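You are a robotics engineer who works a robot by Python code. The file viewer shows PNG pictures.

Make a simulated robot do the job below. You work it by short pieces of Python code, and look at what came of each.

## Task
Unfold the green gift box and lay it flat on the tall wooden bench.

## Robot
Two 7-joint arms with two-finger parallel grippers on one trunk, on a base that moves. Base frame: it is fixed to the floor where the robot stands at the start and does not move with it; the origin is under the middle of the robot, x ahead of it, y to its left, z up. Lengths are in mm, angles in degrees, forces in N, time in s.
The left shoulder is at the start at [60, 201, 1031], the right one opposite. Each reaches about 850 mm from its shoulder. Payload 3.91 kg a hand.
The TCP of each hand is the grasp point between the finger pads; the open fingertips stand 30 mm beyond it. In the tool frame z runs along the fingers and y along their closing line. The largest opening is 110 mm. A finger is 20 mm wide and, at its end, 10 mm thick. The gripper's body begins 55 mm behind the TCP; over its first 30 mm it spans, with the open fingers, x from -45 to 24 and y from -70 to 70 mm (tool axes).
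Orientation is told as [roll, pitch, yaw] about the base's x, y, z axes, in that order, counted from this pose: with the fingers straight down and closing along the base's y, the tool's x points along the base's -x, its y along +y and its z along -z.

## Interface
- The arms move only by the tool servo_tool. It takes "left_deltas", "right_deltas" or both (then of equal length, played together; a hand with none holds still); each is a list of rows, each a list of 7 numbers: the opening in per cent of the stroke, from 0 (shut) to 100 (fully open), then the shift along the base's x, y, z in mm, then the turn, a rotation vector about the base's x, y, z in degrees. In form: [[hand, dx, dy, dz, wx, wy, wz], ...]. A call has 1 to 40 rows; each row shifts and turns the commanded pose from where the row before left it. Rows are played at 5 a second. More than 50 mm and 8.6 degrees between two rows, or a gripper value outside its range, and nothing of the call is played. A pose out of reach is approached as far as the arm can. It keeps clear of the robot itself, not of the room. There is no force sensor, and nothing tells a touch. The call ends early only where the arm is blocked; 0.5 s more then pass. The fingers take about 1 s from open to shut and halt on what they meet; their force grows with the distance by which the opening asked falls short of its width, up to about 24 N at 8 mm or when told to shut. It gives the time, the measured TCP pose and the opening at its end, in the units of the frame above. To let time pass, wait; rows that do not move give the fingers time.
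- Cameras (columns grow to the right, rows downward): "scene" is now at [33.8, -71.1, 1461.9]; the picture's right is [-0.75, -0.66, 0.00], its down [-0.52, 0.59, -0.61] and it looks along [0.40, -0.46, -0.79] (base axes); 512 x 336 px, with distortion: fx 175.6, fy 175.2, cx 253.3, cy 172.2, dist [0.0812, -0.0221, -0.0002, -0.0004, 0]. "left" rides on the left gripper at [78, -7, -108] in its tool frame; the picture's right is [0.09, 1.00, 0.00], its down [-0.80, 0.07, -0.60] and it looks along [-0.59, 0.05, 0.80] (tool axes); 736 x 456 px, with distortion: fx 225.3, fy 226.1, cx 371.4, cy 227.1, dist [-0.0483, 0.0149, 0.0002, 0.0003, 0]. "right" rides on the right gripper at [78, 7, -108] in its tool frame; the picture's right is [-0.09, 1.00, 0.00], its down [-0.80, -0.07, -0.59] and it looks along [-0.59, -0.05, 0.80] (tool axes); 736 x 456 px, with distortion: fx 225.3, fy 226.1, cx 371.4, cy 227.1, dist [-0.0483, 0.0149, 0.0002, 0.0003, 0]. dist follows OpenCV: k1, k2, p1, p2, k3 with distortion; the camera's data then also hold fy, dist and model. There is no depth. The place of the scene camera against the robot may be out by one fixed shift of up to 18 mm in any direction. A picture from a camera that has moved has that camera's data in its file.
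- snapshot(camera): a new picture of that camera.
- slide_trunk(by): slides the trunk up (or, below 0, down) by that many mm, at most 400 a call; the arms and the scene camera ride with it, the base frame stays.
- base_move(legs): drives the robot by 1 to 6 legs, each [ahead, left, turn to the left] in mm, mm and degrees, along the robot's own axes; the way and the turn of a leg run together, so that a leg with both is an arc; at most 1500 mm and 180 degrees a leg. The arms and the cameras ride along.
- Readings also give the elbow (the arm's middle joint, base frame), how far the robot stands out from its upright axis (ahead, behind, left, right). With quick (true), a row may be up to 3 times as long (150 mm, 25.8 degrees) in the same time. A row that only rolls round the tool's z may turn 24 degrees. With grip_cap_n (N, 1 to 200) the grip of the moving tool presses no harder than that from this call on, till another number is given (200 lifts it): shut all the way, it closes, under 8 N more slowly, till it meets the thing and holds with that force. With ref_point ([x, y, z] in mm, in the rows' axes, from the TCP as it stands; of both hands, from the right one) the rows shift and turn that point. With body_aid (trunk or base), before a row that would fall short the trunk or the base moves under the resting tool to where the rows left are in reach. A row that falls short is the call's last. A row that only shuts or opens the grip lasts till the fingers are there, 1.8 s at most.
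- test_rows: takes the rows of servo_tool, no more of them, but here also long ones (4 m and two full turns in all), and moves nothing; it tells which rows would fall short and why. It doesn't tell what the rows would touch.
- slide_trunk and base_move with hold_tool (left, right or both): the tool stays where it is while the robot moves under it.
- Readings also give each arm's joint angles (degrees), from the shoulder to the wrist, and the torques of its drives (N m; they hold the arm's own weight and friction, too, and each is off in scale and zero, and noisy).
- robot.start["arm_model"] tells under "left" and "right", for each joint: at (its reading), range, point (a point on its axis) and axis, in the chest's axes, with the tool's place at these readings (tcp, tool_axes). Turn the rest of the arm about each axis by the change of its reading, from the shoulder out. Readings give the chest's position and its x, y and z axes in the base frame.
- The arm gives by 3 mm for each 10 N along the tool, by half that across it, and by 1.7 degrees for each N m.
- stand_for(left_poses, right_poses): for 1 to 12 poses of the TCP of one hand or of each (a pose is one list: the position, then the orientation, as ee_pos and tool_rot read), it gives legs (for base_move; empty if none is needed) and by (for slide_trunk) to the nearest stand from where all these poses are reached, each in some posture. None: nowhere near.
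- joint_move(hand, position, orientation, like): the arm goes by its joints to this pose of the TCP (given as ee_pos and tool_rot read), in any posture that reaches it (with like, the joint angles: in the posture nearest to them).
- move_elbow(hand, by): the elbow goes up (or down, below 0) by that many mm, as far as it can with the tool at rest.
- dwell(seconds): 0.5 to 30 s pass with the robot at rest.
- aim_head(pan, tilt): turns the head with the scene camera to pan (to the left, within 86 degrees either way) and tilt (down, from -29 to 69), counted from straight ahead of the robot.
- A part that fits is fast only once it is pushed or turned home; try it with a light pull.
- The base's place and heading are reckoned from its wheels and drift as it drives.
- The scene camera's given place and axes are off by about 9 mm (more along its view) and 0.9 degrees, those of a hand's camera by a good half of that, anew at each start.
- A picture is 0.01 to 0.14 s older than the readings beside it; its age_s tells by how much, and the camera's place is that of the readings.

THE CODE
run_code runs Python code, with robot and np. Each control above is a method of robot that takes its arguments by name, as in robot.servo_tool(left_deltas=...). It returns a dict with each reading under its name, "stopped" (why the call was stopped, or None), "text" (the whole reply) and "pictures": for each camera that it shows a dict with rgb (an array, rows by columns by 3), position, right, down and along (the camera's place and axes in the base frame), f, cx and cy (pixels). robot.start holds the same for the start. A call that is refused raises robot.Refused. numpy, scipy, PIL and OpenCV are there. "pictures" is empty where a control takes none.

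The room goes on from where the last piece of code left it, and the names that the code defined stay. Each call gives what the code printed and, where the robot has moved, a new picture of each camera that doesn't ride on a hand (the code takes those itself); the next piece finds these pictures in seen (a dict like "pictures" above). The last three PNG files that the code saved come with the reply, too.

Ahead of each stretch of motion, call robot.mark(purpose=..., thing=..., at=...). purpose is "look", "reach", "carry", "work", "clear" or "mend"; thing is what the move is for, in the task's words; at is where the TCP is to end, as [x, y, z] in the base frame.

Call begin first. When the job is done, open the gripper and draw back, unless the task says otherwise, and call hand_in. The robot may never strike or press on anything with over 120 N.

Request:
begin()

```text
The code runs in /workdir/runs/start0.
time: 0.0
left_ee_pos: [438.5, 75.5, 1105.8]
left_tool_rot: [0.0, 0.1, 0.1]
left_grip_width: 110.1
left_joint angles: [-29.5, 23.4, -0.1, 83.1, -17.5, 83.9, 32.9]
left_joint torques: [-4.25, -9.83, 1.36, -6.4, -0.22, -0.02, -0.06]
left_elbow: [173.4, 247.2, 1343.8]
right_ee_pos: [354.1, -270.7, 1075.8]
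right_tool_rot: [-0.1, 0.1, 0.1]
right_grip_width: 109.8
right_joint angles: [-12.4, -1.6, -8.1, 106.0, -20.7, 78.0, 9.1]
right_joint torques: [-1.82, -4.9, 2.59, -4.6, -0.08, 0.03, 0.04]
right_elbow: [49.9, -318.8, 1348.6]
trunk travel left (down, up): [-475.0, 115.0]
robot x, y, heading: [-1.9, 2.0, 0.0]
stands out: [491.0, 287.0, 318.0, 385.0]
chest position: [0.7, -0.8, 1031.7]
chest axes: [[1.0, 0.0, -0.0014], [0.0, 1.0, 0.0005], [0.0014, -0.0005, 1.0]]
head pan, tilt: [-48.7, 52.3]
at 0 s; pictures: scene
```

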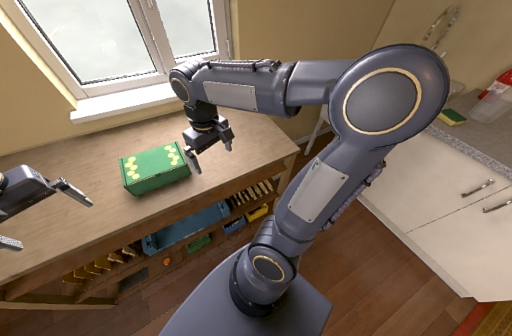

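```python
import numpy as np, cv2, json
from PIL import Image
print(robot.start.keys())
for k,v in robot.start.items():
    if k not in ('pictures',): print(k, v)
def save(p,name,scale=2,crop=None):
    im=Image.fromarray(np.asarray(p['rgb']).astype(np.uint8))
    if crop: im=im.crop(crop)
    im=im.resize((int(im.width*scale),int(im.height*scale)),Image.LANCZOS); im.save(name)
P={}
for c in ['scene','left','right']:
    r=robot.snapshot(camera=c); p=r['pictures'][c]; P[c]=p
    print(c,{k:v for k,v in p.items() if k!='rgb'})
    save(p,c+'.png',2)
```

```text
dict_keys(['stopped', 'text', 'time', 'left_ee_pos', 'left_tool_rot', 'left_grip_width', 'left_joint angles', 'left_joint torques', 'left_elbow', 'right_ee_pos', 'right_tool_rot', 'right_grip_width', 'right_joint angles', 'right_joint torques', 'right_elbow', 'trunk travel left (down, up)', 'robot x, y, heading', 'stands out', 'chest position', 'chest axes', 'head pan, tilt', 'pictures', 'arm_model'])
stopped None
text time: 0.0
left_ee_pos: [438.5, 75.5, 1105.8]
left_tool_rot: [0.0, 0.1, 0.1]
left_grip_width: 110.1
left_joint angles: [-29.5, 23.4, -0.1, 83.1, -17.5, 83.9, 32.9]
left_joint torques: [-4.25, -9.83, 1.36, -6.4, -0.22, -0.02, -0.06]
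left_elbow: [173.4, 247.2, 1343.8]
right_ee_pos: [354.1, -270.7, 1075.8]
right_tool_rot: [-0.1, 0.1, 0.1]
right_grip_width: 109.8
right_joint angles: [-12.4, -1.6, -8.1, 106.0, -20.7, 78.0, 9.1]
right_joint torques: [-1.82, -4.9, 2.59, -4.6, -0.08, 0.03, 0.04]
right_elbow: [49.9, -318.8, 1348.6]
trunk travel left (down, up): [-475.0, 115.0]
robot x, y, heading: [-1.9, 2.0, 0.0]
stands out: [491.0, 287.0, 318.0, 385.0]
chest position: [0.7, -0.8, 1031.7]
chest axes: [[1.0, 0.0, -0.0014], [0.0, 1.0, 0.0005], [0.0014, -0.0005, 1.0]]
head pan, tilt: [-48.7, 52.3]
time 0.0
left_ee_pos [438.5, 75.5, 1105.8]
left_tool_rot [0.0, 0.1, 0.1]
left_grip_width 110.1
left_joint angles [-29.5, 23.4, -0.1, 83.1, -17.5, 83.9, 32.9]
left_joint torques [-4.25, -9.83, 1.36, -6.4, -0.22, -0.02, -0.06]
left_elbow [173.4, 247.2, 1343.8]
right_ee_pos [354.1, -270.7, 1075.8]
right_tool_rot [-0.1, 0.1, 0.1]
right_grip_width 109.8
right_joint angles [-12.4, -1.6, -8.1, 106.0, -20.7, 78.0, 9.1]
right_joint torques [-1.82, -4.9, 2.59, -4.6, -0.08, 0.03, 0.04]
right_elbow [49.9, -318.8, 1348.6]
trunk travel left (down, up) [-475.0, 115.0]
robot x, y, heading [-1.9, 2.0, 0.0]
stands out [491.0, 287.0, 318.0, 385.0]
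chest position [0.7, -0.8, 1031.7]
chest axes [[1.0, 0.0, -0.0014], [0.0, 1.0, 0.0005], [0.0014, -0.0005, 1.0]]
head pan, tilt [-48.7, 52.3]
arm_model {'left': {'at': [-29.53, 23.42, -0.08, 83.09, -17.46, 83.94, 32.91], 'range': [[-129.0, 129.0], [-84.0, 118.0], [-147.0, 147.0], [2.0, 152.0], [-164.0, 164.0], [-115.0, 115.0], [-172.0, 172.0]], 'point': [[58.8, 146.6, -151.0], [58.6, 201.9, 0.2], [93.5, 215.2, 94.5], [175.1, 246.2, 314.4], [258.4, 192.2, 304.0], [435.6, 77.6, 282.0], [435.7, 77.5, 212.0]], 'axis': [[-0.0013, 0.3433, 0.9392], [0.4934, 0.8172, -0.2981], [-0.3446, -0.131, -0.9296], [0.4923, 0.8179, -0.2978], [-0.835, 0.5404, 0.1039], [0.5434, 0.8395, 0.0007], [-0.0018, 0.0004, 1.0]], 'slides': [False, False, False, False, False, False, False], 'tcp': [436.0, 77.5, 77.0], 'tool_axes': [[-1.0, 0.0001, -0.0018], [0.0001, 1.0, -0.0004], [0.0018, -0.0004, -1.0]]}, 'right': {'at': [-12.44, -1.58, -8.08, 105.97, -20.68, 77.97, 9.14], 'range': [[-129.0, 129.0], [-84.0, 118.0], [-147.0, 147.0], [2.0, 152.0], [-164.0, 164.0], [-115.0, 115.0], [-172.0, 172.0]], 'point': [[58.8, -145.8, -150.8], [58.6, -200.9, 0.4], [55.7, -236.2, 95.4], [49.1, -318.5, 317.1], [145.5, -303.0, 296.5], [350.5, -270.1, 252.6], [350.6, -270.1, 182.6]], 'axis': [[0.0013, 0.3425, -0.9395], [-0.2159, 0.9175, 0.3341], [-0.0281, -0.3479, 0.9371], [-0.0764, 0.9355, 0.345], [0.966, 0.1553, -0.207], [-0.1588, 0.9873, -0.0005], [0.0016, -0.0002, -1.0]], 'slides': [False, False, False, False, False, False, False], 'tcp': [350.8, -270.1, 47.6], 'tool_axes': [[-1.0, 0.0, -0.0016], [0.0, 1.0, -0.0002], [0.0016, -0.0002, -1.0]]}}
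scene {'position': array([  33.8,  -71.1, 1461.9]), 'right': array([-7.512e-01, -6.601e-01,  7.000e-04]), 'down': array([-0.5232,  0.5946, -0.6105]), 'along': array([ 0.4026, -0.459 , -0.792 ]), 'f': 175.6, 'cx': 253.3, 'cy': 172.2, 'fy': 175.2, 'dist': array([ 0.0812, -0.0221, -0.0002, -0.0004,  0.    ]), 'model': 'radial', 'age_s': 0.025}
left {'position': array([ 362.2,   68.7, 1215.4]), 'right': array([-8.800e-02,  9.961e-01,  9.000e-04]), 'down': array([0.8016, 0.0703, 0.5937]), 'along': array([ 0.5914,  0.053 , -0.8047]), 'f': 225.3, 'cx': 371.4, 'cy': 227.1, 'fy': 226.1, 'dist': array([-0.0483,  0.0149,  0.0002,  0.0003,  0.    ]), 'model': 'radial', 'age_s': 0.052}
right {'position': array([ 274.8, -264.7, 1186.3]), 'right': array([8.830e-02, 9.961e-01, 9.000e-04]), 'down': array([ 0.8015, -0.0716,  0.5935]), 'along': array([ 0.5914, -0.0517, -0.8048]), 'f': 225.3, 'cx': 371.4, 'cy': 227.1, 'fy': 226.1, 'dist': array([-0.0483,  0.0149,  0.0002,  0.0003,  0.    ]), 'model': 'radial', 'age_s': 0.033}
at 0 s; pictures: scene.png, left.png, right.png
```

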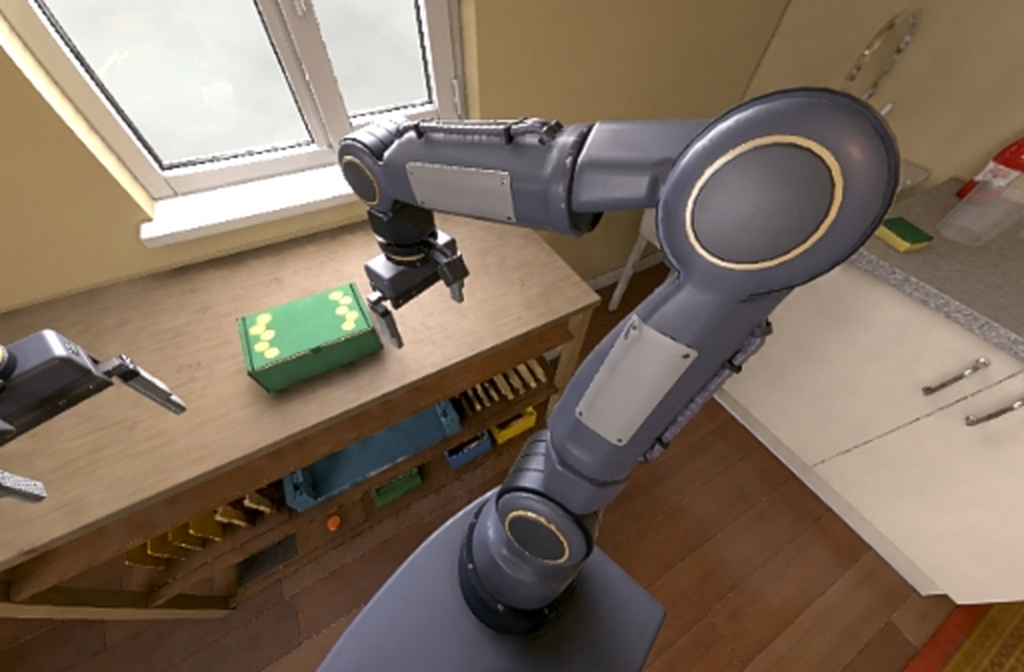

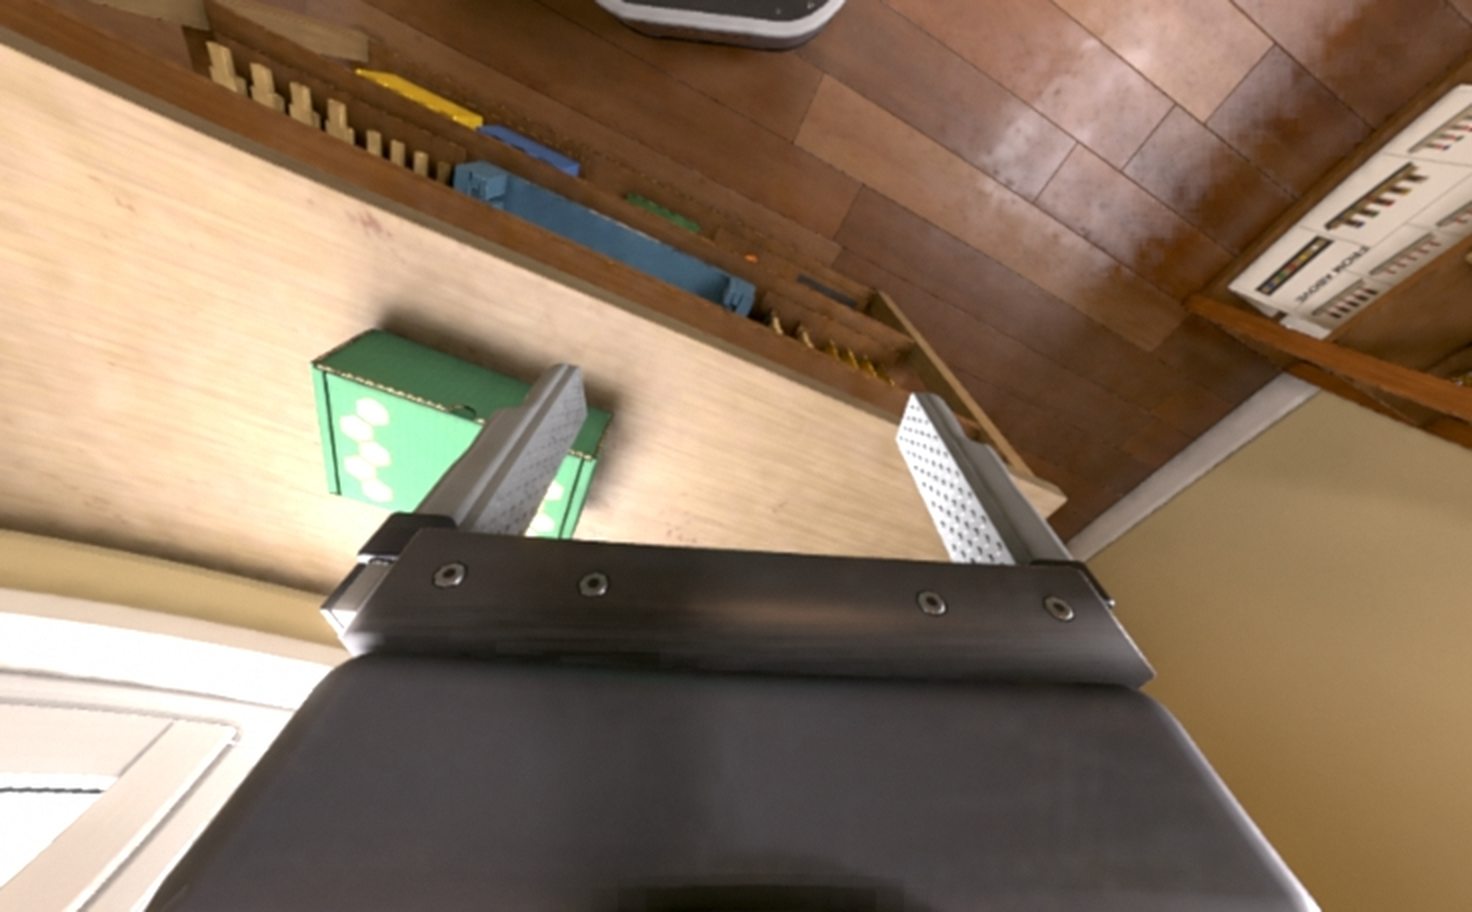

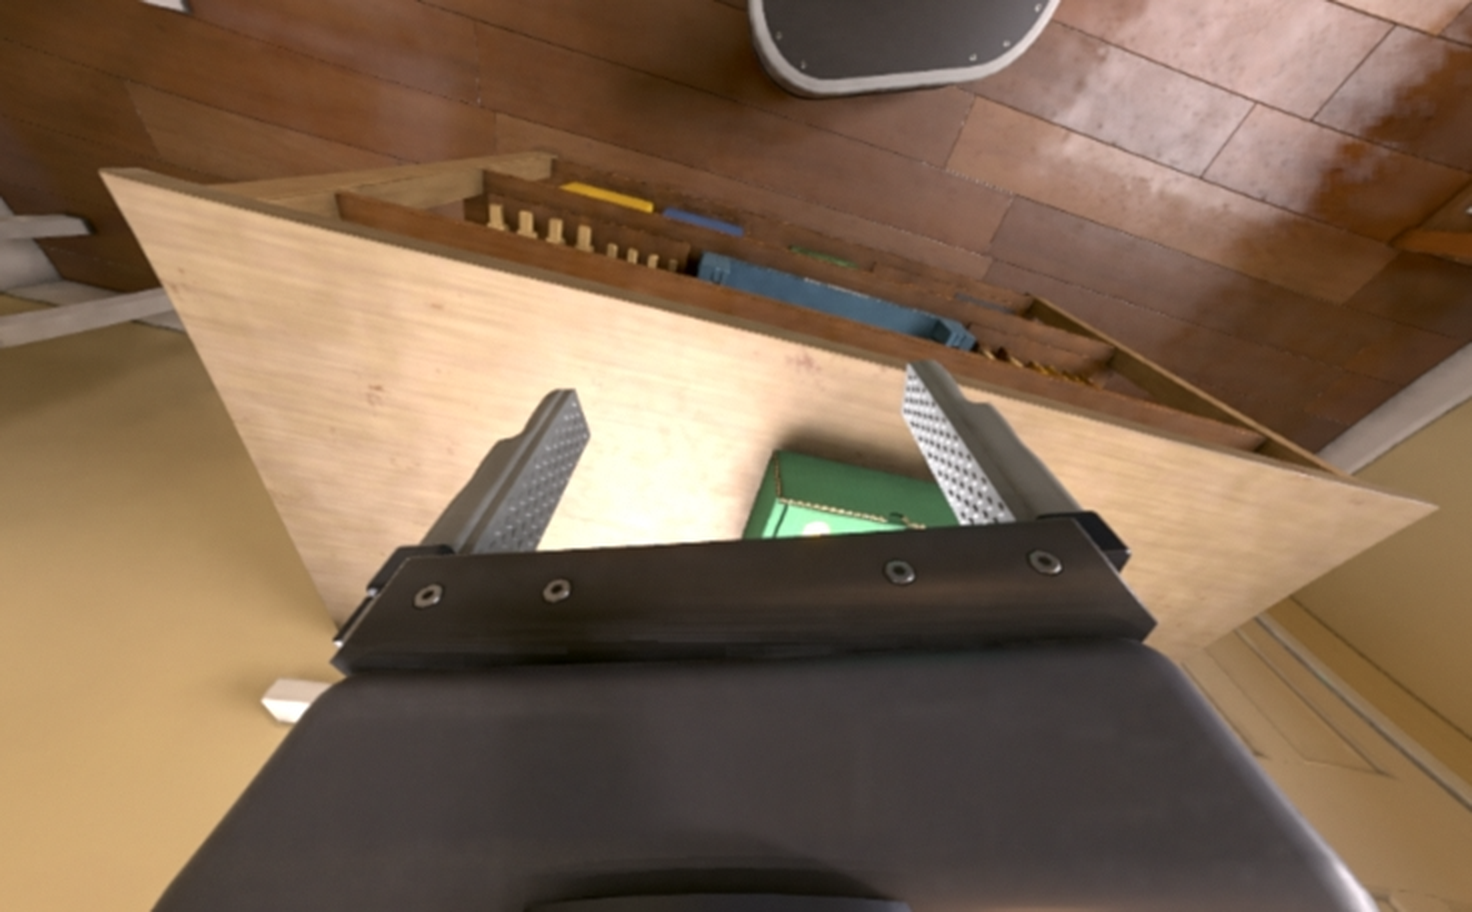

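```python
save(P['scene'],'a.png',10,(105,125,215,210))
save(P['left'],'b.png',7,(140,150,320,280))
save(P['right'],'c.png',8,(360,210,500,280))
```

```text
at 0 s; pictures: a.png, b.png, c.png
```

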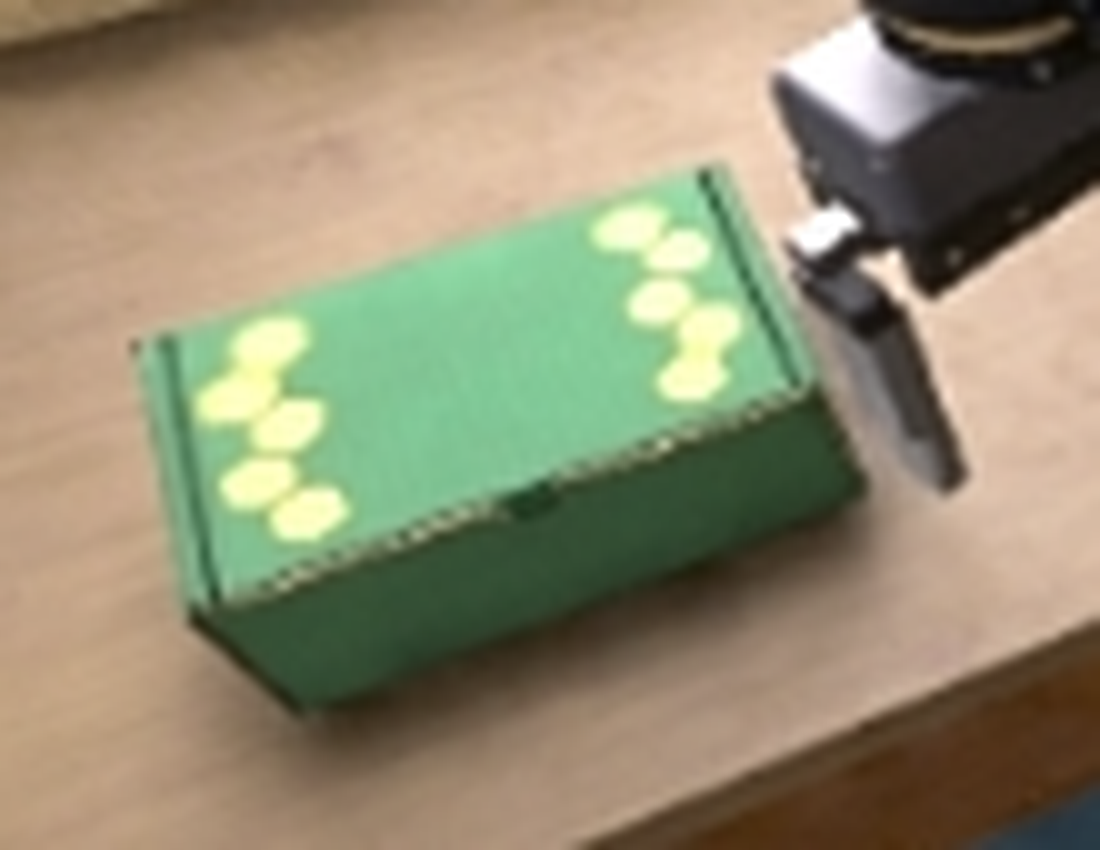

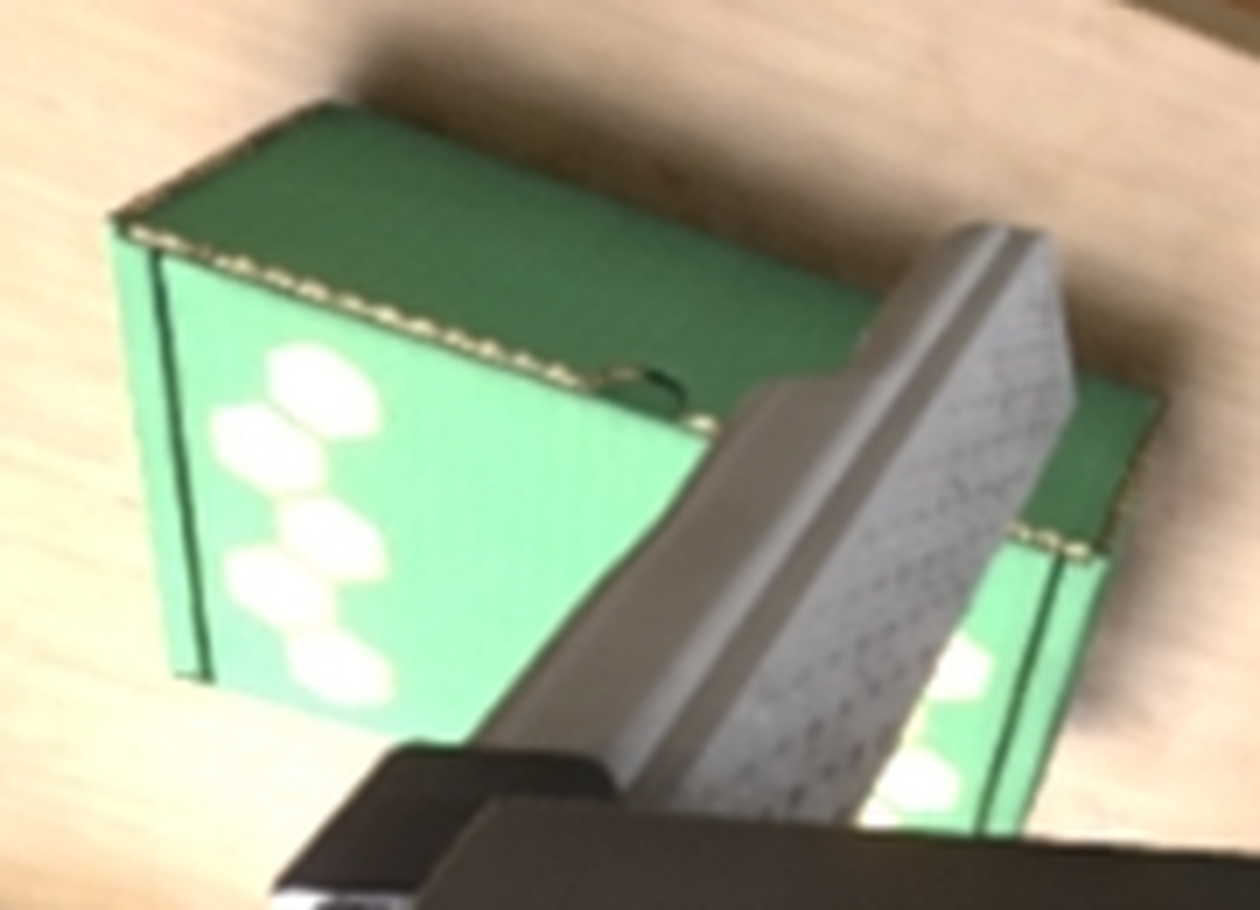

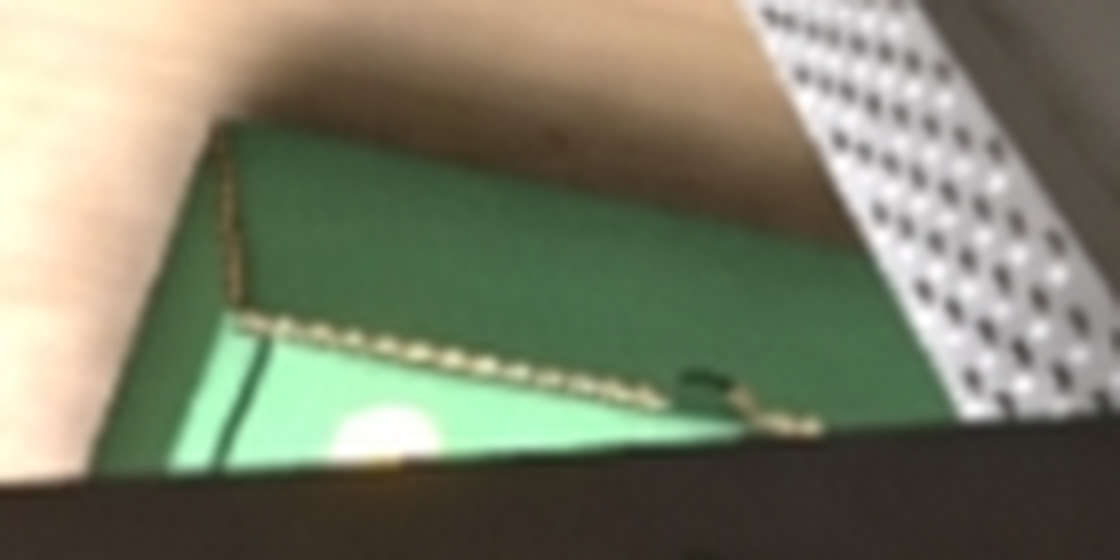

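```python
def ray(p,uv):
    K=np.array([[p['f'],0,p['cx']],[0,p['fy'],p['cy']],[0,0,1.]])
    n=cv2.undistortPointsIter(np.array([[uv]],float),K,np.array(p['dist'],float),None,None,(cv2.TERM_CRITERIA_COUNT|cv2.TERM_CRITERIA_EPS,50,1e-9))[0,0]
    d=n[0]*np.array(p['right'])+n[1]*np.array(p['down'])+np.array(p['along'])
    return np.array(p['position'],float),d/np.linalg.norm(d)
def proj(p,X):
    X=np.atleast_2d(np.array(X,float))-np.array(p['position'])
    c=np.stack([X@p['right'],X@p['down'],X@p['along']],1)
    x=c[:,0]/c[:,2];y=c[:,1]/c[:,2];k=p['dist'];r2=x*x+y*y
    s=1+k[0]*r2+k[1]*r2*r2
    xd=x*s+2*k[2]*x*y+k[3]*(r2+2*x*x); yd=y*s+k[2]*(r2+2*y*y)+2*k[3]*x*y
    return np.stack([p['f']*xd+p['cx'],p['fy']*yd+p['cy']],1)
def tri(*obs):
    A=np.zeros((3,3));b=np.zeros(3);R=[]
    for p,uv in obs:
        o,d=ray(p,uv);M=np.eye(3)-np.outer(d,d);A+=M;b+=M@o;R.append((o,M))
    X=np.linalg.solve(A,b)
    return X.round(1),[round(float(np.linalg.norm(M@(X-o))),1) for o,M in R]
def onz(p,uv,z):
    o,d=ray(p,uv);return (o+d*(z-o[2])/d[2]).round(1)
def cr(x,y,s,x0,y0): return (x0+x/s-0.5,y0+y/s-0.5)
S=lambda x,y:(P['scene'],cr(x,y,10,105,125))
L=lambda x,y:(P['left'],cr(x,y,7,140,150))
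R=lambda x,y:(P['right'],cr(x,y,8,360,210))
print('front right top',tri(S(815,385),L(110,218),R(228,315)),tri(L(110,218),R(228,315)))
print('front right bot',tri(S(866,490),L(330,100),R(220,120)),tri(L(330,100),R(220,120)))
print('front left top',tri(S(190,612),L(1112,558)))
print('front left bot',tri(S(302,716),L(1168,400)))
print('back right top',tri(S(722,163),L(175,678)))
print('notch',tri(S(535,520),L(640,365),R(712,372)),tri(L(640,365),R(712,372)))
S2=lambda x,y:(P['scene'],cr(x,y,2,0,0));L2=lambda x,y:(P['left'],cr(x,y,2,0,0));R2=lambda x,y:(P['right'],cr(x,y,2,0,0))
print('bench FR',tri(S2(599,298),R2(100,171)))
print('bench FL',tri(L2(1067,497),R2(1438,508)))
```

```text
front right top (array([ 538.8, -251.7,  904.7]), [15.3, 6.3, 10.3]) (array([ 537.2, -258.8,  895.2]), [0.4, 0.4])
front right bot (array([ 537.9, -250.1,  835.1]), [14.1, 6.2, 9.6]) (array([ 537.1, -256.5,  823.5]), [0.6, 0.6])
front left top (array([594. , -32.7, 930.8]), [7.4, 7.4])
front left bot (array([587.1, -33.1, 869.2]), [5.8, 5.8])
back right top (array([ 667.3, -289.2,  919.4]), [9.0, 9.0])
notch (array([ 571.2, -144.5,  896.8]), [13.7, 6.0, 8.5]) (array([ 569.1, -150.1,  890.4]), [0.2, 0.2])
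bench FR (array([ 261.2, -650.8,  877.6]), [3.3, 3.3])
bench FL (array([679.4, 481.1, 825. ]), [2.3, 2.3])
at 0 s; pictures: none, as the robot has not moved
```

```python
zb=824;zt=895.5
for n,o,z in [('FRt',L(110,218),zt),('FLt',L(1112,558),zt),('BRt',L(175,678),zt),('FRb',L(330,100),zb),('FLb',L(1168,400),zb),
  ('bench FR',R2(100,171),zb),('bench FL',R2(1438,508),zb),('bench FL',L2(1067,497),zb),('edge',L2(0,45),zb),('rightside',R2(330,625),zb),('back',L2(0,530),zb),('back',L2(340,598),zb),('leftside',R2(1190,660),zb),
  ('sFRt',S(815,385),zt),('sFLt',S(190,612),zt),('sBRt',S(722,163),zt),('sBLt',S(133,345),zt),('sFRb',S(866,490),zb),('sFLb',S(302,716),zb),('sbenchFR',S2(599,298),zb),('sback',S2(0,314),zb),('sback',S2(350,225),zb),('sfront',S2(0,562),zb)]:
    print(n,onz(*o,z))
```

```text
FRt [ 536.6 -258.2  895.5]
FLt [613.3 -39.7 895.5]
BRt [ 678.7 -307.6  895.5]
FRb [ 536.2 -255.6  824. ]
FLb [610.1 -41.7 824. ]
bench FR [ 257.7 -711.9  824. ]
bench FL [683.7 484.6 824. ]
bench FL [677.5 481.9 824. ]
edge [ 366.7 -409.9  824. ]
rightside [ 790.9 -912.3  824. ]
back [ 846.2 -822.8  824. ]
back [ 960.2 -473.6  824. ]
leftside [1005.3  382.6  824. ]
sFRt [ 565.7 -249.7  895.5]
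sFLt [641.6 -33.3 895.5]
sBRt [ 709.6 -303.3  895.5]
sBLt [789.4 -80.1 895.5]
sFRb [ 564.  -249.7  824. ]
sFLb [636.3 -33.5 824. ]
sbenchFR [ 284.2 -708.8  824. ]
sback [1284.1  253.9  824. ]
sback [1019.6 -472.1  824. ]
sfront [653.4 359.1 824. ]
at 0 s; pictures: none, as the robot has not moved
```

```python
print('base front',tri(L2(790,48),R2(975,82)))
for z in (0,100,200,300):
    print(z,onz(*R2(830,92),z),onz(*R2(960,85),z),onz(*R2(752,20),z),onz(*L2(720,45),z),onz(*L2(600,3),z),onz(*L2(843,3),z))
th=np.radians(-19.5);U=np.array([np.cos(th),np.sin(th),0]);V=np.array([-np.sin(th),np.cos(th),0]);Z=np.array([0,0,1.])
def uvz(X): X=np.array(X,float);return np.array([X@U,X@V,X[2]]).round(1)
print('leg foot',uvz(onz(*R2(553,157),0)),uvz(onz(*R2(1030,297),0)))
print('toolbox',uvz(tri(R2(700,262),L2(457,172))[0]),tri(R2(700,262),L2(457,172))[1])
print('yellow',uvz(tri(R2(560,187),L2(357,72))[0]),tri(R2(560,187),L2(357,72))[1])
print('sill',uvz(tri(R2(262,700),S2(468,135))[0]))
for z in (900,950,1000,1050): print(z,uvz(onz(*S2(148,248),z)),uvz(onz(*S2(140,228),z)),uvz(onz(*L2(0,592),z)),uvz(onz(*L2(330,640),z)))
```

```text
base front (array([240.4, 137.9, 204.8]), [0.3, 0.3])
0 [226.1 -78.6   0. ] [235.5 191.7   0. ] [ 100.3 -232.3    0. ] [224.1   8.5   0. ] [ 181.  -230.9    0. ] [139.5 246.    0. ]
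100 [230.2 -94.3 100. ] [238.8 153.2 100. ] [ 115.  -235.1  100. ] [235.5  13.4 100. ] [ 195.9 -206.3  100. ] [157.9 231.4 100. ]
200 [ 234.3 -110.   200. ] [242.1 114.7 200. ] [ 129.7 -237.8  200. ] [246.8  18.4 200. ] [ 210.8 -181.6  200. ] [176.2 216.8 200. ]
300 [ 238.4 -125.7  300. ] [245.4  76.3 300. ] [ 144.4 -240.5  300. ] [258.2  23.3 300. ] [ 225.7 -157.   300. ] [194.5 202.2 300. ]
leg foot [ 500.2 -558.6    0. ] [503.9 665.8   0. ]
toolbox [ 534.5 -180.3  446.5] [3.5, 3.5]
yellow [ 524.  -481.6  185.1] [0.2, 0.2]
sill [ 785.1 -400.1 1083.1]
900 [1108.   338.1  900. ] [1207.9  355.9  900. ] [1056.9 -408.5  900. ] [1027.2  -86.   900. ]
950 [1014.3  303.2  950. ] [1105.3  319.3  950. ] [ 939.8 -314.3  950. ] [914.9 -43.  950. ]
1000 [ 920.6  268.1 1000. ] [1002.9  282.7 1000. ] [ 822.8 -220.2 1000. ] [8.025e+02 1.000e-01 1.000e+03]
1050 [ 827.  233. 1050.] [ 900.3  246.  1050. ] [ 705.7 -125.9 1050. ] [ 690.2   43.2 1050. ]
at 0 s; pictures: none, as the robot has not moved
```

```python
def leg_to(cur,tgt):
    h=np.radians(cur[2]);d=np.array(tgt[:2])-np.array(cur[:2]);t=np.radians(tgt[2]-cur[2])
    dl=np.array([[np.cos(h),np.sin(h)],[-np.sin(h),np.cos(h)]])@d
    M=np.eye(2) if abs(t)<1e-6 else np.array([[np.sin(t),-(1-np.cos(t))],[1-np.cos(t),np.sin(t)]])/t
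    a=np.linalg.solve(M,dl);return [float(a[0]),float(a[1]),float(np.degrees(t))]
tg=160*U+51*V
leg=leg_to([-1.9,2,0],[tg[0],tg[1],-19.5]);print(leg)
robot.mark(purpose='reach',thing='green gift box',at=[float(x) for x in (514*U-220*V+1076*Z)])
r=robot.base_move(legs=[leg]);print(r['text'])
r=robot.aim_head(pan=0,tilt=50);print(r['text'])
def snap(*cs):
    o={}
    for c in cs: o[c]=robot.snapshot(camera=c)['pictures'][c]
    return o
P1=snap('scene','left','right')
for c in P1: save(P1[c],c+'.png',2)
```

```text
[169.35321346500743, 21.62229464173338, -19.5]
time: 1.8
left_ee_pos: [610.4, -78.0, 1107.3]
left_tool_rot: [0.2, 0.1, -19.1]
left_grip_width: 110.1
left_joint angles: [-29.5, 23.5, -0.1, 83.0, -17.4, 84.0, 32.9]
left_joint torques: [-4.22, -10.53, 1.28, -6.29, -0.18, 0.03, -0.04]
left_elbow: [418.7, 166.9, 1342.5]
right_ee_pos: [415.1, -380.1, 1076.8]
right_tool_rot: [0.2, 0.2, -19.1]
right_grip_width: 109.8
right_joint angles: [-12.4, -1.5, -8.1, 105.9, -20.6, 78.0, 9.0]
right_joint torques: [-1.84, -5.43, 2.68, -4.85, -0.09, 0.12, 0.05]
right_elbow: [113.1, -326.6, 1346.3]
trunk travel left (down, up): [-475.0, 115.0]
robot x, y, heading: [170.0, -5.9, -19.2]
stands out: [492.0, 287.0, 317.0, 385.0]
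chest position: [170.2, -8.2, 1031.0]
chest axes: [[0.9452, -0.3264, -0.0018], [0.3264, 0.9452, 0.0005], [0.0015, -0.0011, 1.0]]
head pan, tilt: [-48.7, 52.3]
time: 3.4
left_ee_pos: [609.9, -78.8, 1106.6]
left_tool_rot: [0.0, 0.1, -19.0]
left_grip_width: 110.1
left_joint angles: [-29.5, 23.5, -0.1, 83.0, -17.5, 84.0, 32.9]
left_joint torques: [-4.16, -9.87, 1.22, -6.47, -0.22, -0.02, -0.05]
left_elbow: [418.7, 166.9, 1342.5]
right_ee_pos: [414.6, -379.8, 1077.2]
right_tool_rot: [0.1, 0.1, -19.0]
right_grip_width: 109.8
right_joint angles: [-12.4, -1.5, -8.1, 105.9, -20.6, 78.0, 9.1]
right_joint torques: [-1.93, -4.75, 2.65, -4.97, -0.16, 0.05, 0.06]
right_elbow: [113.1, -326.6, 1346.3]
trunk travel left (down, up): [-475.0, 115.0]
robot x, y, heading: [169.9, -5.8, -19.1]
stands out: [491.0, 287.0, 317.0, 385.0]
chest position: [169.7, -7.9, 1031.0]
chest axes: [[0.9453, -0.3262, -0.0014], [0.3262, 0.9453, 0.0005], [0.0012, -0.0009, 1.0]]
head pan, tilt: [-0.1, 50.1]
at 3 s; pictures: scene, scene.png, left.png, right.png
```

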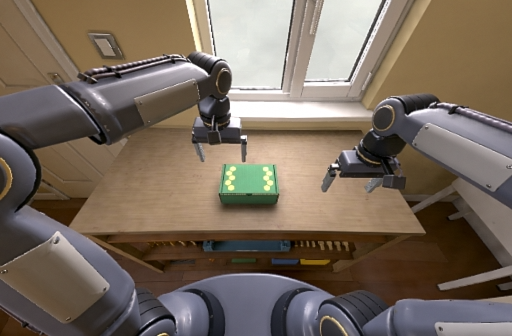

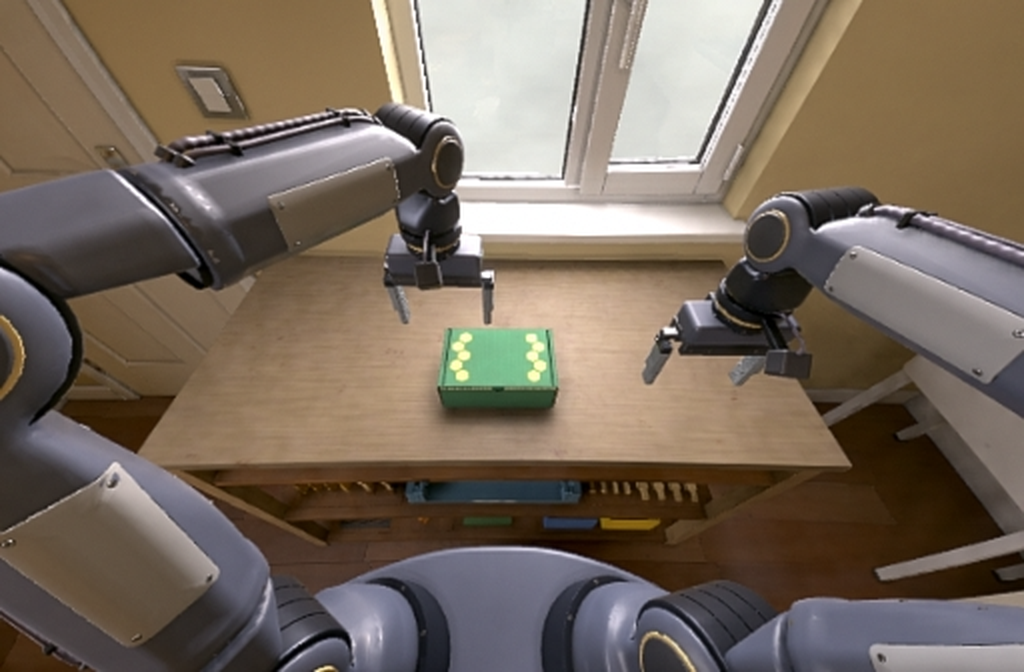

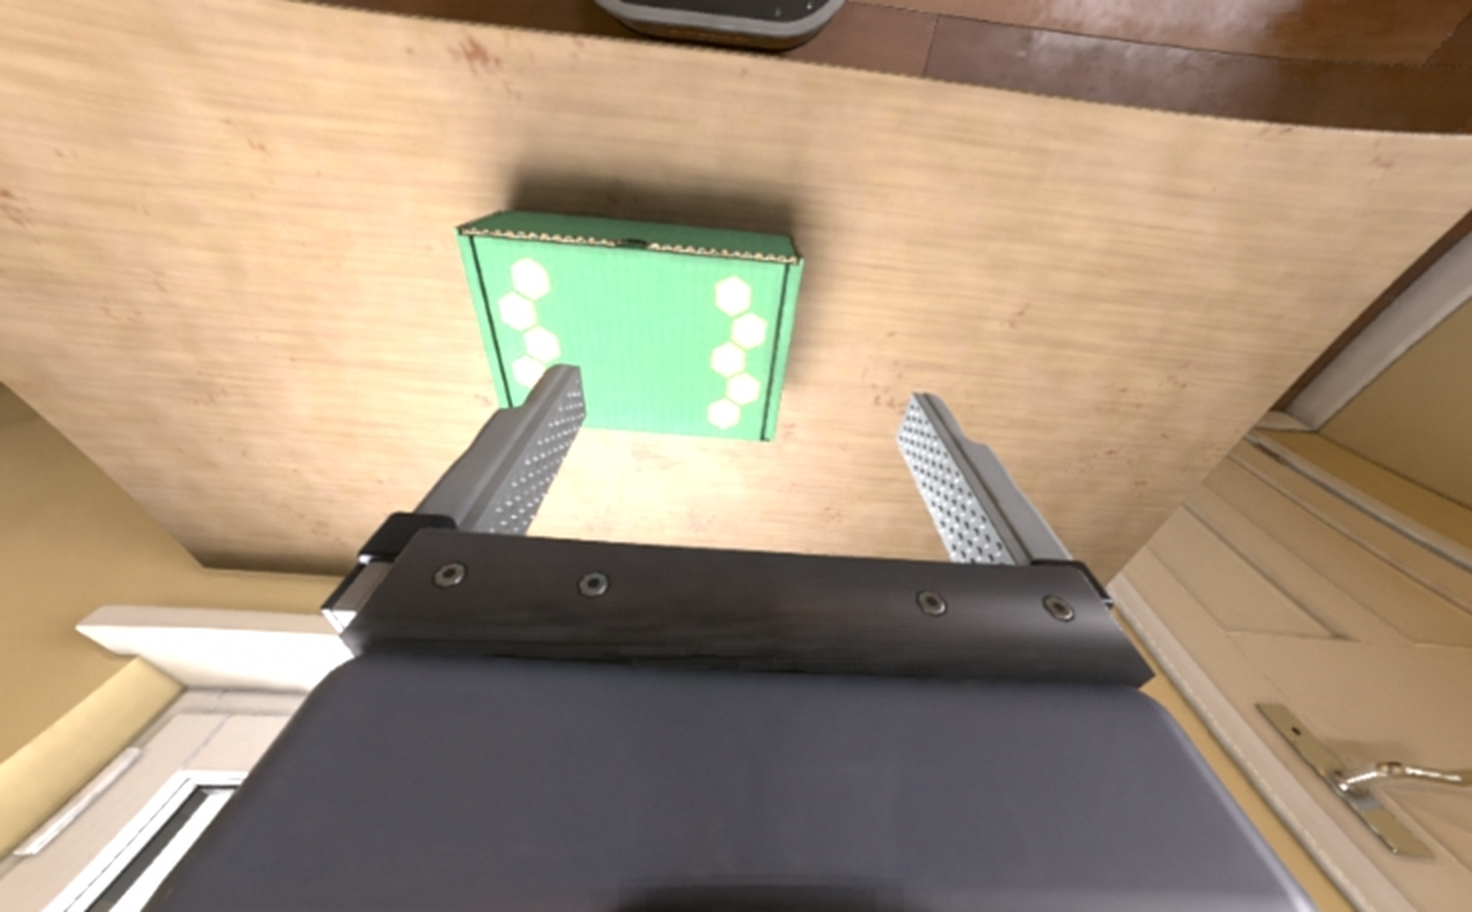

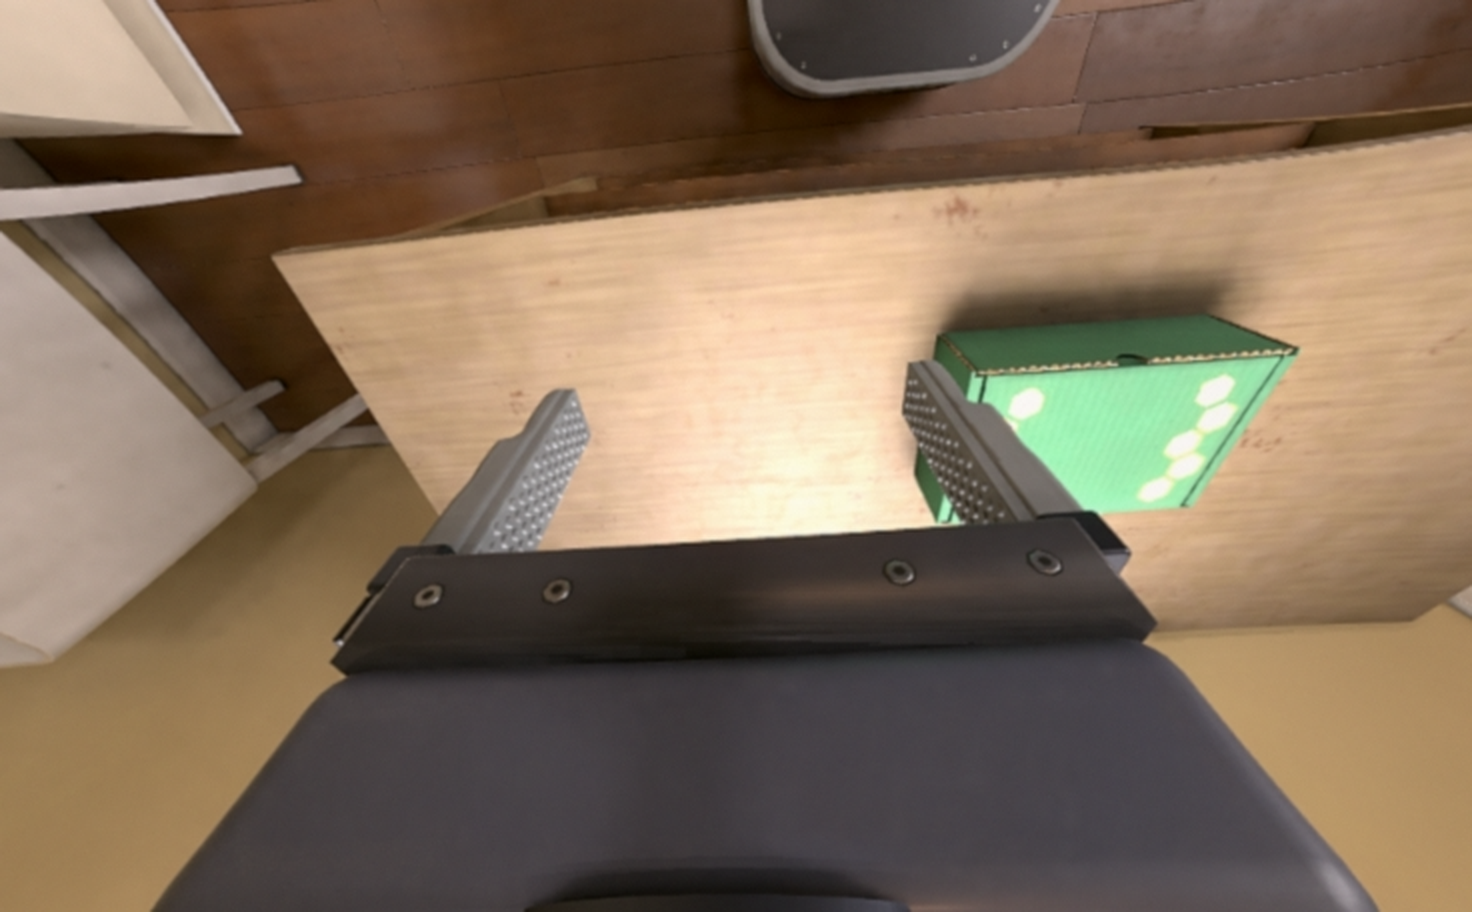

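```python
save(P1['left'],'a.png',7,(220,95,410,230))
save(P1['right'],'b.png',7,(450,145,660,270))
save(P1['scene'],'c.png',10,(200,150,300,215))
```

```text
at 3 s; pictures: a.png, b.png, c.png
```

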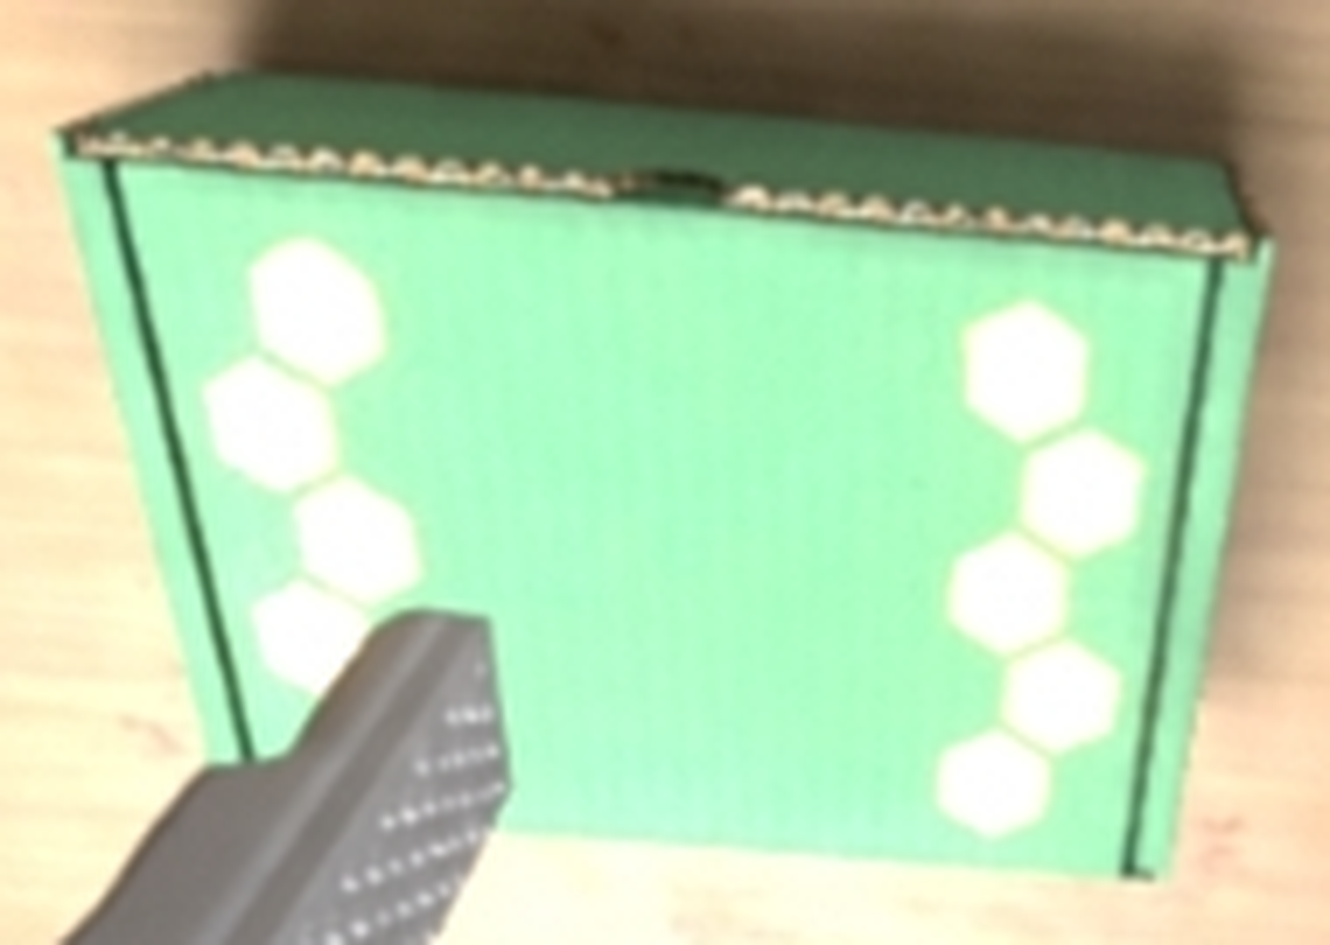

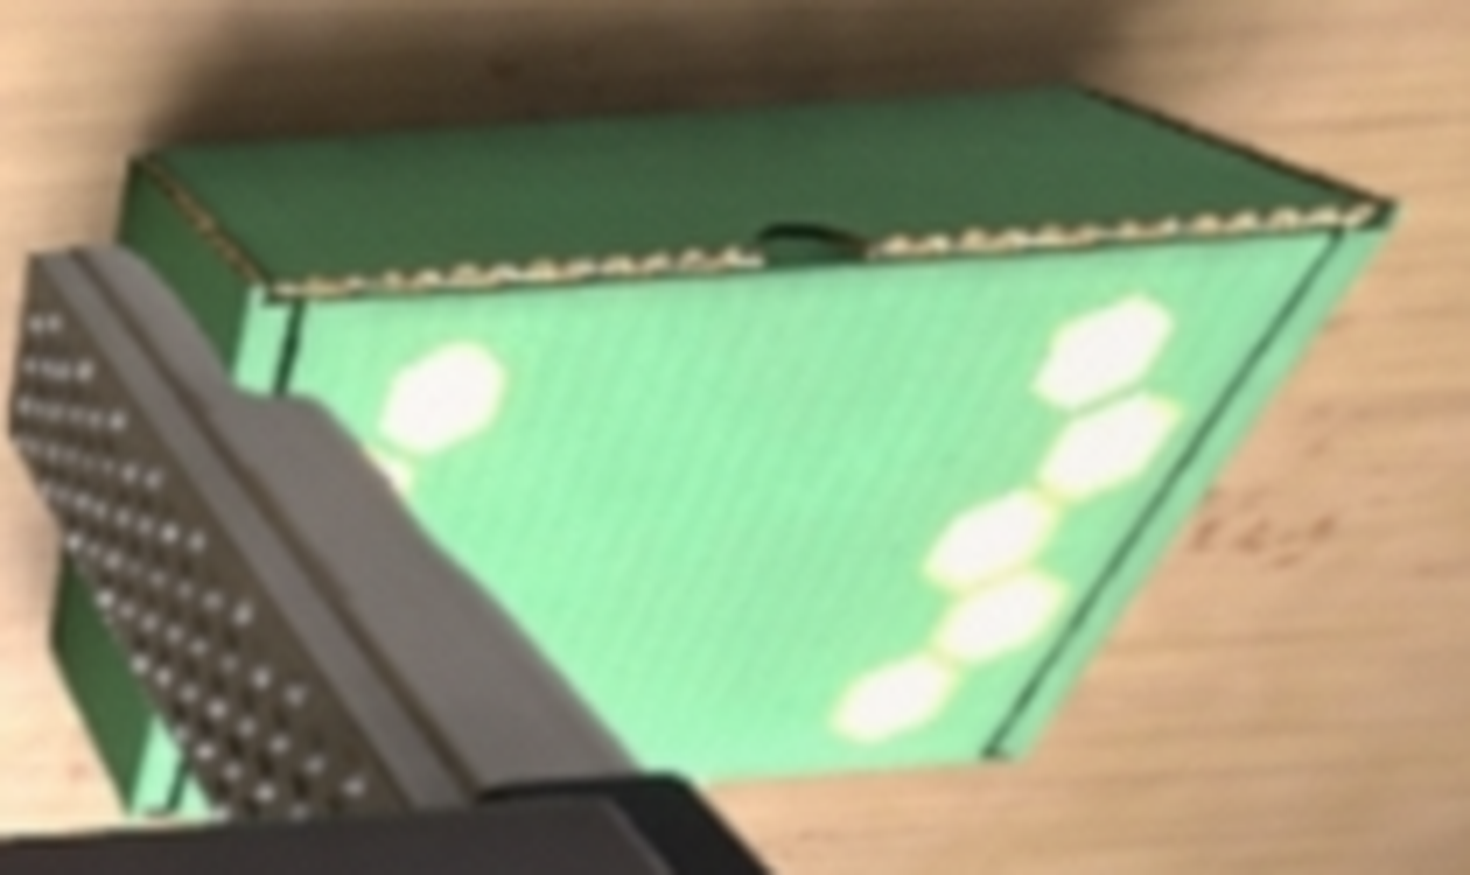

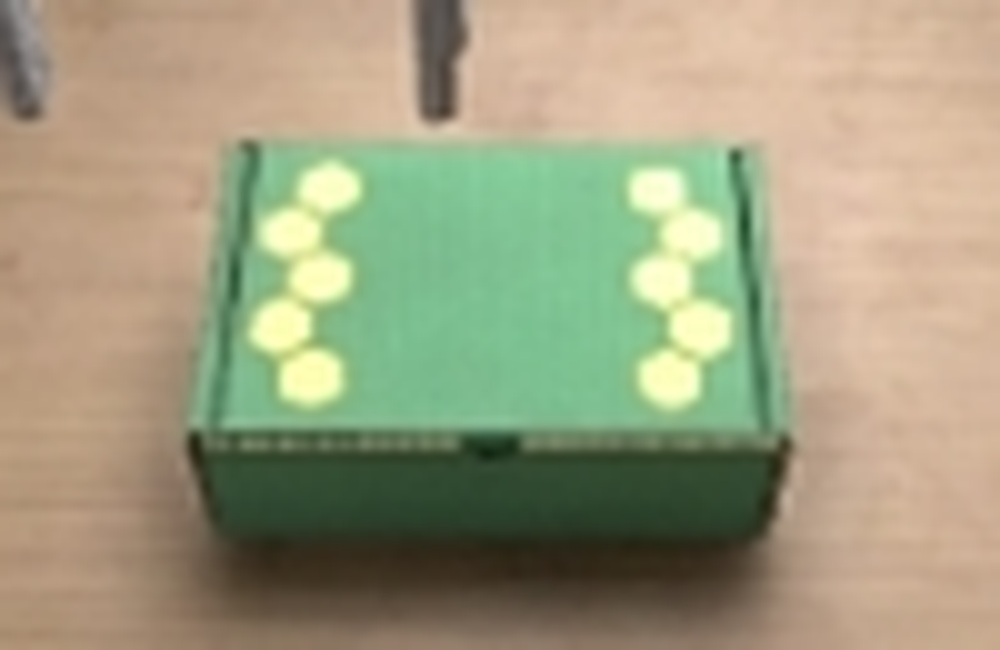

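```python
L1=lambda x,y:(P1['left'],cr(x,y,7,220,95));R1=lambda x,y:(P1['right'],cr(x,y,7,450,145))
pts={'FRt':(L1(53,132),R1(250,285)),'FLt':(L1(1276,238),R1(1402,202)),'BLt':(L1(1168,878),R1(1020,759)),'FRb':(L1(205,72),R1(132,158)),'FLb':(L1(1228,162),R1(1085,86)),
'notchR':(L1(612,188),R1(760,258)),'notchL':(L1(730,196),R1(870,250)),'notchB':(L1(674,170),R1(792,224)),'lidFR':(L1(115,162),R1(300,302)),'lidFL':(L1(1210,260),R1(1335,232)),'lidBL':(L1(1125,872),R1(985,755)),
'hexR1':(L1(315,312),R1(443,398)),'hexL1':(L1(1026,372),R1(1102,352)),'hexL5':(L1(992,783),R1(890,699)),'hexL3':(L1(1008,594),R1(990,540))}
for k,o in pts.items():
    X,e=tri(*o);print(k,uvz(X),e)
L3=lambda x,y:(P1['left'],cr(x,y,2,0,0));R3=lambda x,y:(P1['right'],cr(x,y,2,0,0))
print('stain',uvz(tri(L3(478,53),R3(958,208))[0]),tri(L3(478,53),R3(958,208))[1])
print('stain2',uvz(tri(L3(890,402),R3(1262,441))[0]))
print('benchBL',uvz(tri(L3(1110,585),R3(1413,621))[0]))
for q in [L3(203,567),L3(330,575),R3(1160,630),R3(272,256),L3(800,62)]: print(uvz(onz(*q,824)))
```

```text
FRt [592.4 -61.8 894.2] [0.3, 0.3]
FLt [591.  170.4 894.2] [0.2, 0.2]
BLt [740.6 169.1 896.7] [1.0, 1.0]
FRb [591.7 -62.6 827.3] [0.4, 0.4]
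FLb [590.9 167.1 823.5] [0.5, 0.5]
notchR [593.7  43.2 894.4] [0.2, 0.2]
notchL [593.3  65.6 894.5] [0.4, 0.4]
notchB [590.8  53.7 886.7] [0.1, 0.1]
lidFR [596.7 -50.8 894.9] [0.3, 0.3]
lidFL [595.6 158.  896.5] [0.0, 0.0]
lidBL [738.7 158.5 897.3] [0.3, 0.3]
hexR1 [620.7 -16.  897.7] [0.0, 0.0]
hexL1 [620.1 124.4 897.2] [0.0, 0.0]
hexL5 [716.9 124.2 897. ] [0.5, 0.5]
hexL3 [668.3 124.4 897.7] [0.3, 0.3]
stain [497.3 -60.1 819.3] [0.9, 0.9]
stain2 [729.1 288.8 826. ]
benchBL [1046.6  711.6  811.3]
[1071.1 -575.6  824. ]
[1070.7 -404.7  824. ]
[1071.3  350.2  824. ]
[ 485.7 -582.8  824. ]
[482.2 156.6 824. ]
at 3 s; pictures: none, as the robot has not moved
```

```python
from scipy.spatial.transform import Rotation as Rot
R0=np.diag([-1.,1,-1])
def Rt(rpy): return Rot.from_euler('xyz',rpy,degrees=True).as_matrix()@R0
def rpy_of(Rm): return Rot.from_matrix(Rm@R0.T).as_euler('xyz',degrees=True)
st=robot.snapshot(camera='left');print(st['text'][:300]);print(st.keys())
save(P1['left'],'a.png',10,(435,185,555,295))
save(P1['left'],'b.png',10,(175,175,305,285))
```

```text
taken
dict_keys(['stopped', 'text', 'taken', 'pictures'])
at 3 s; pictures: a.png, b.png
```

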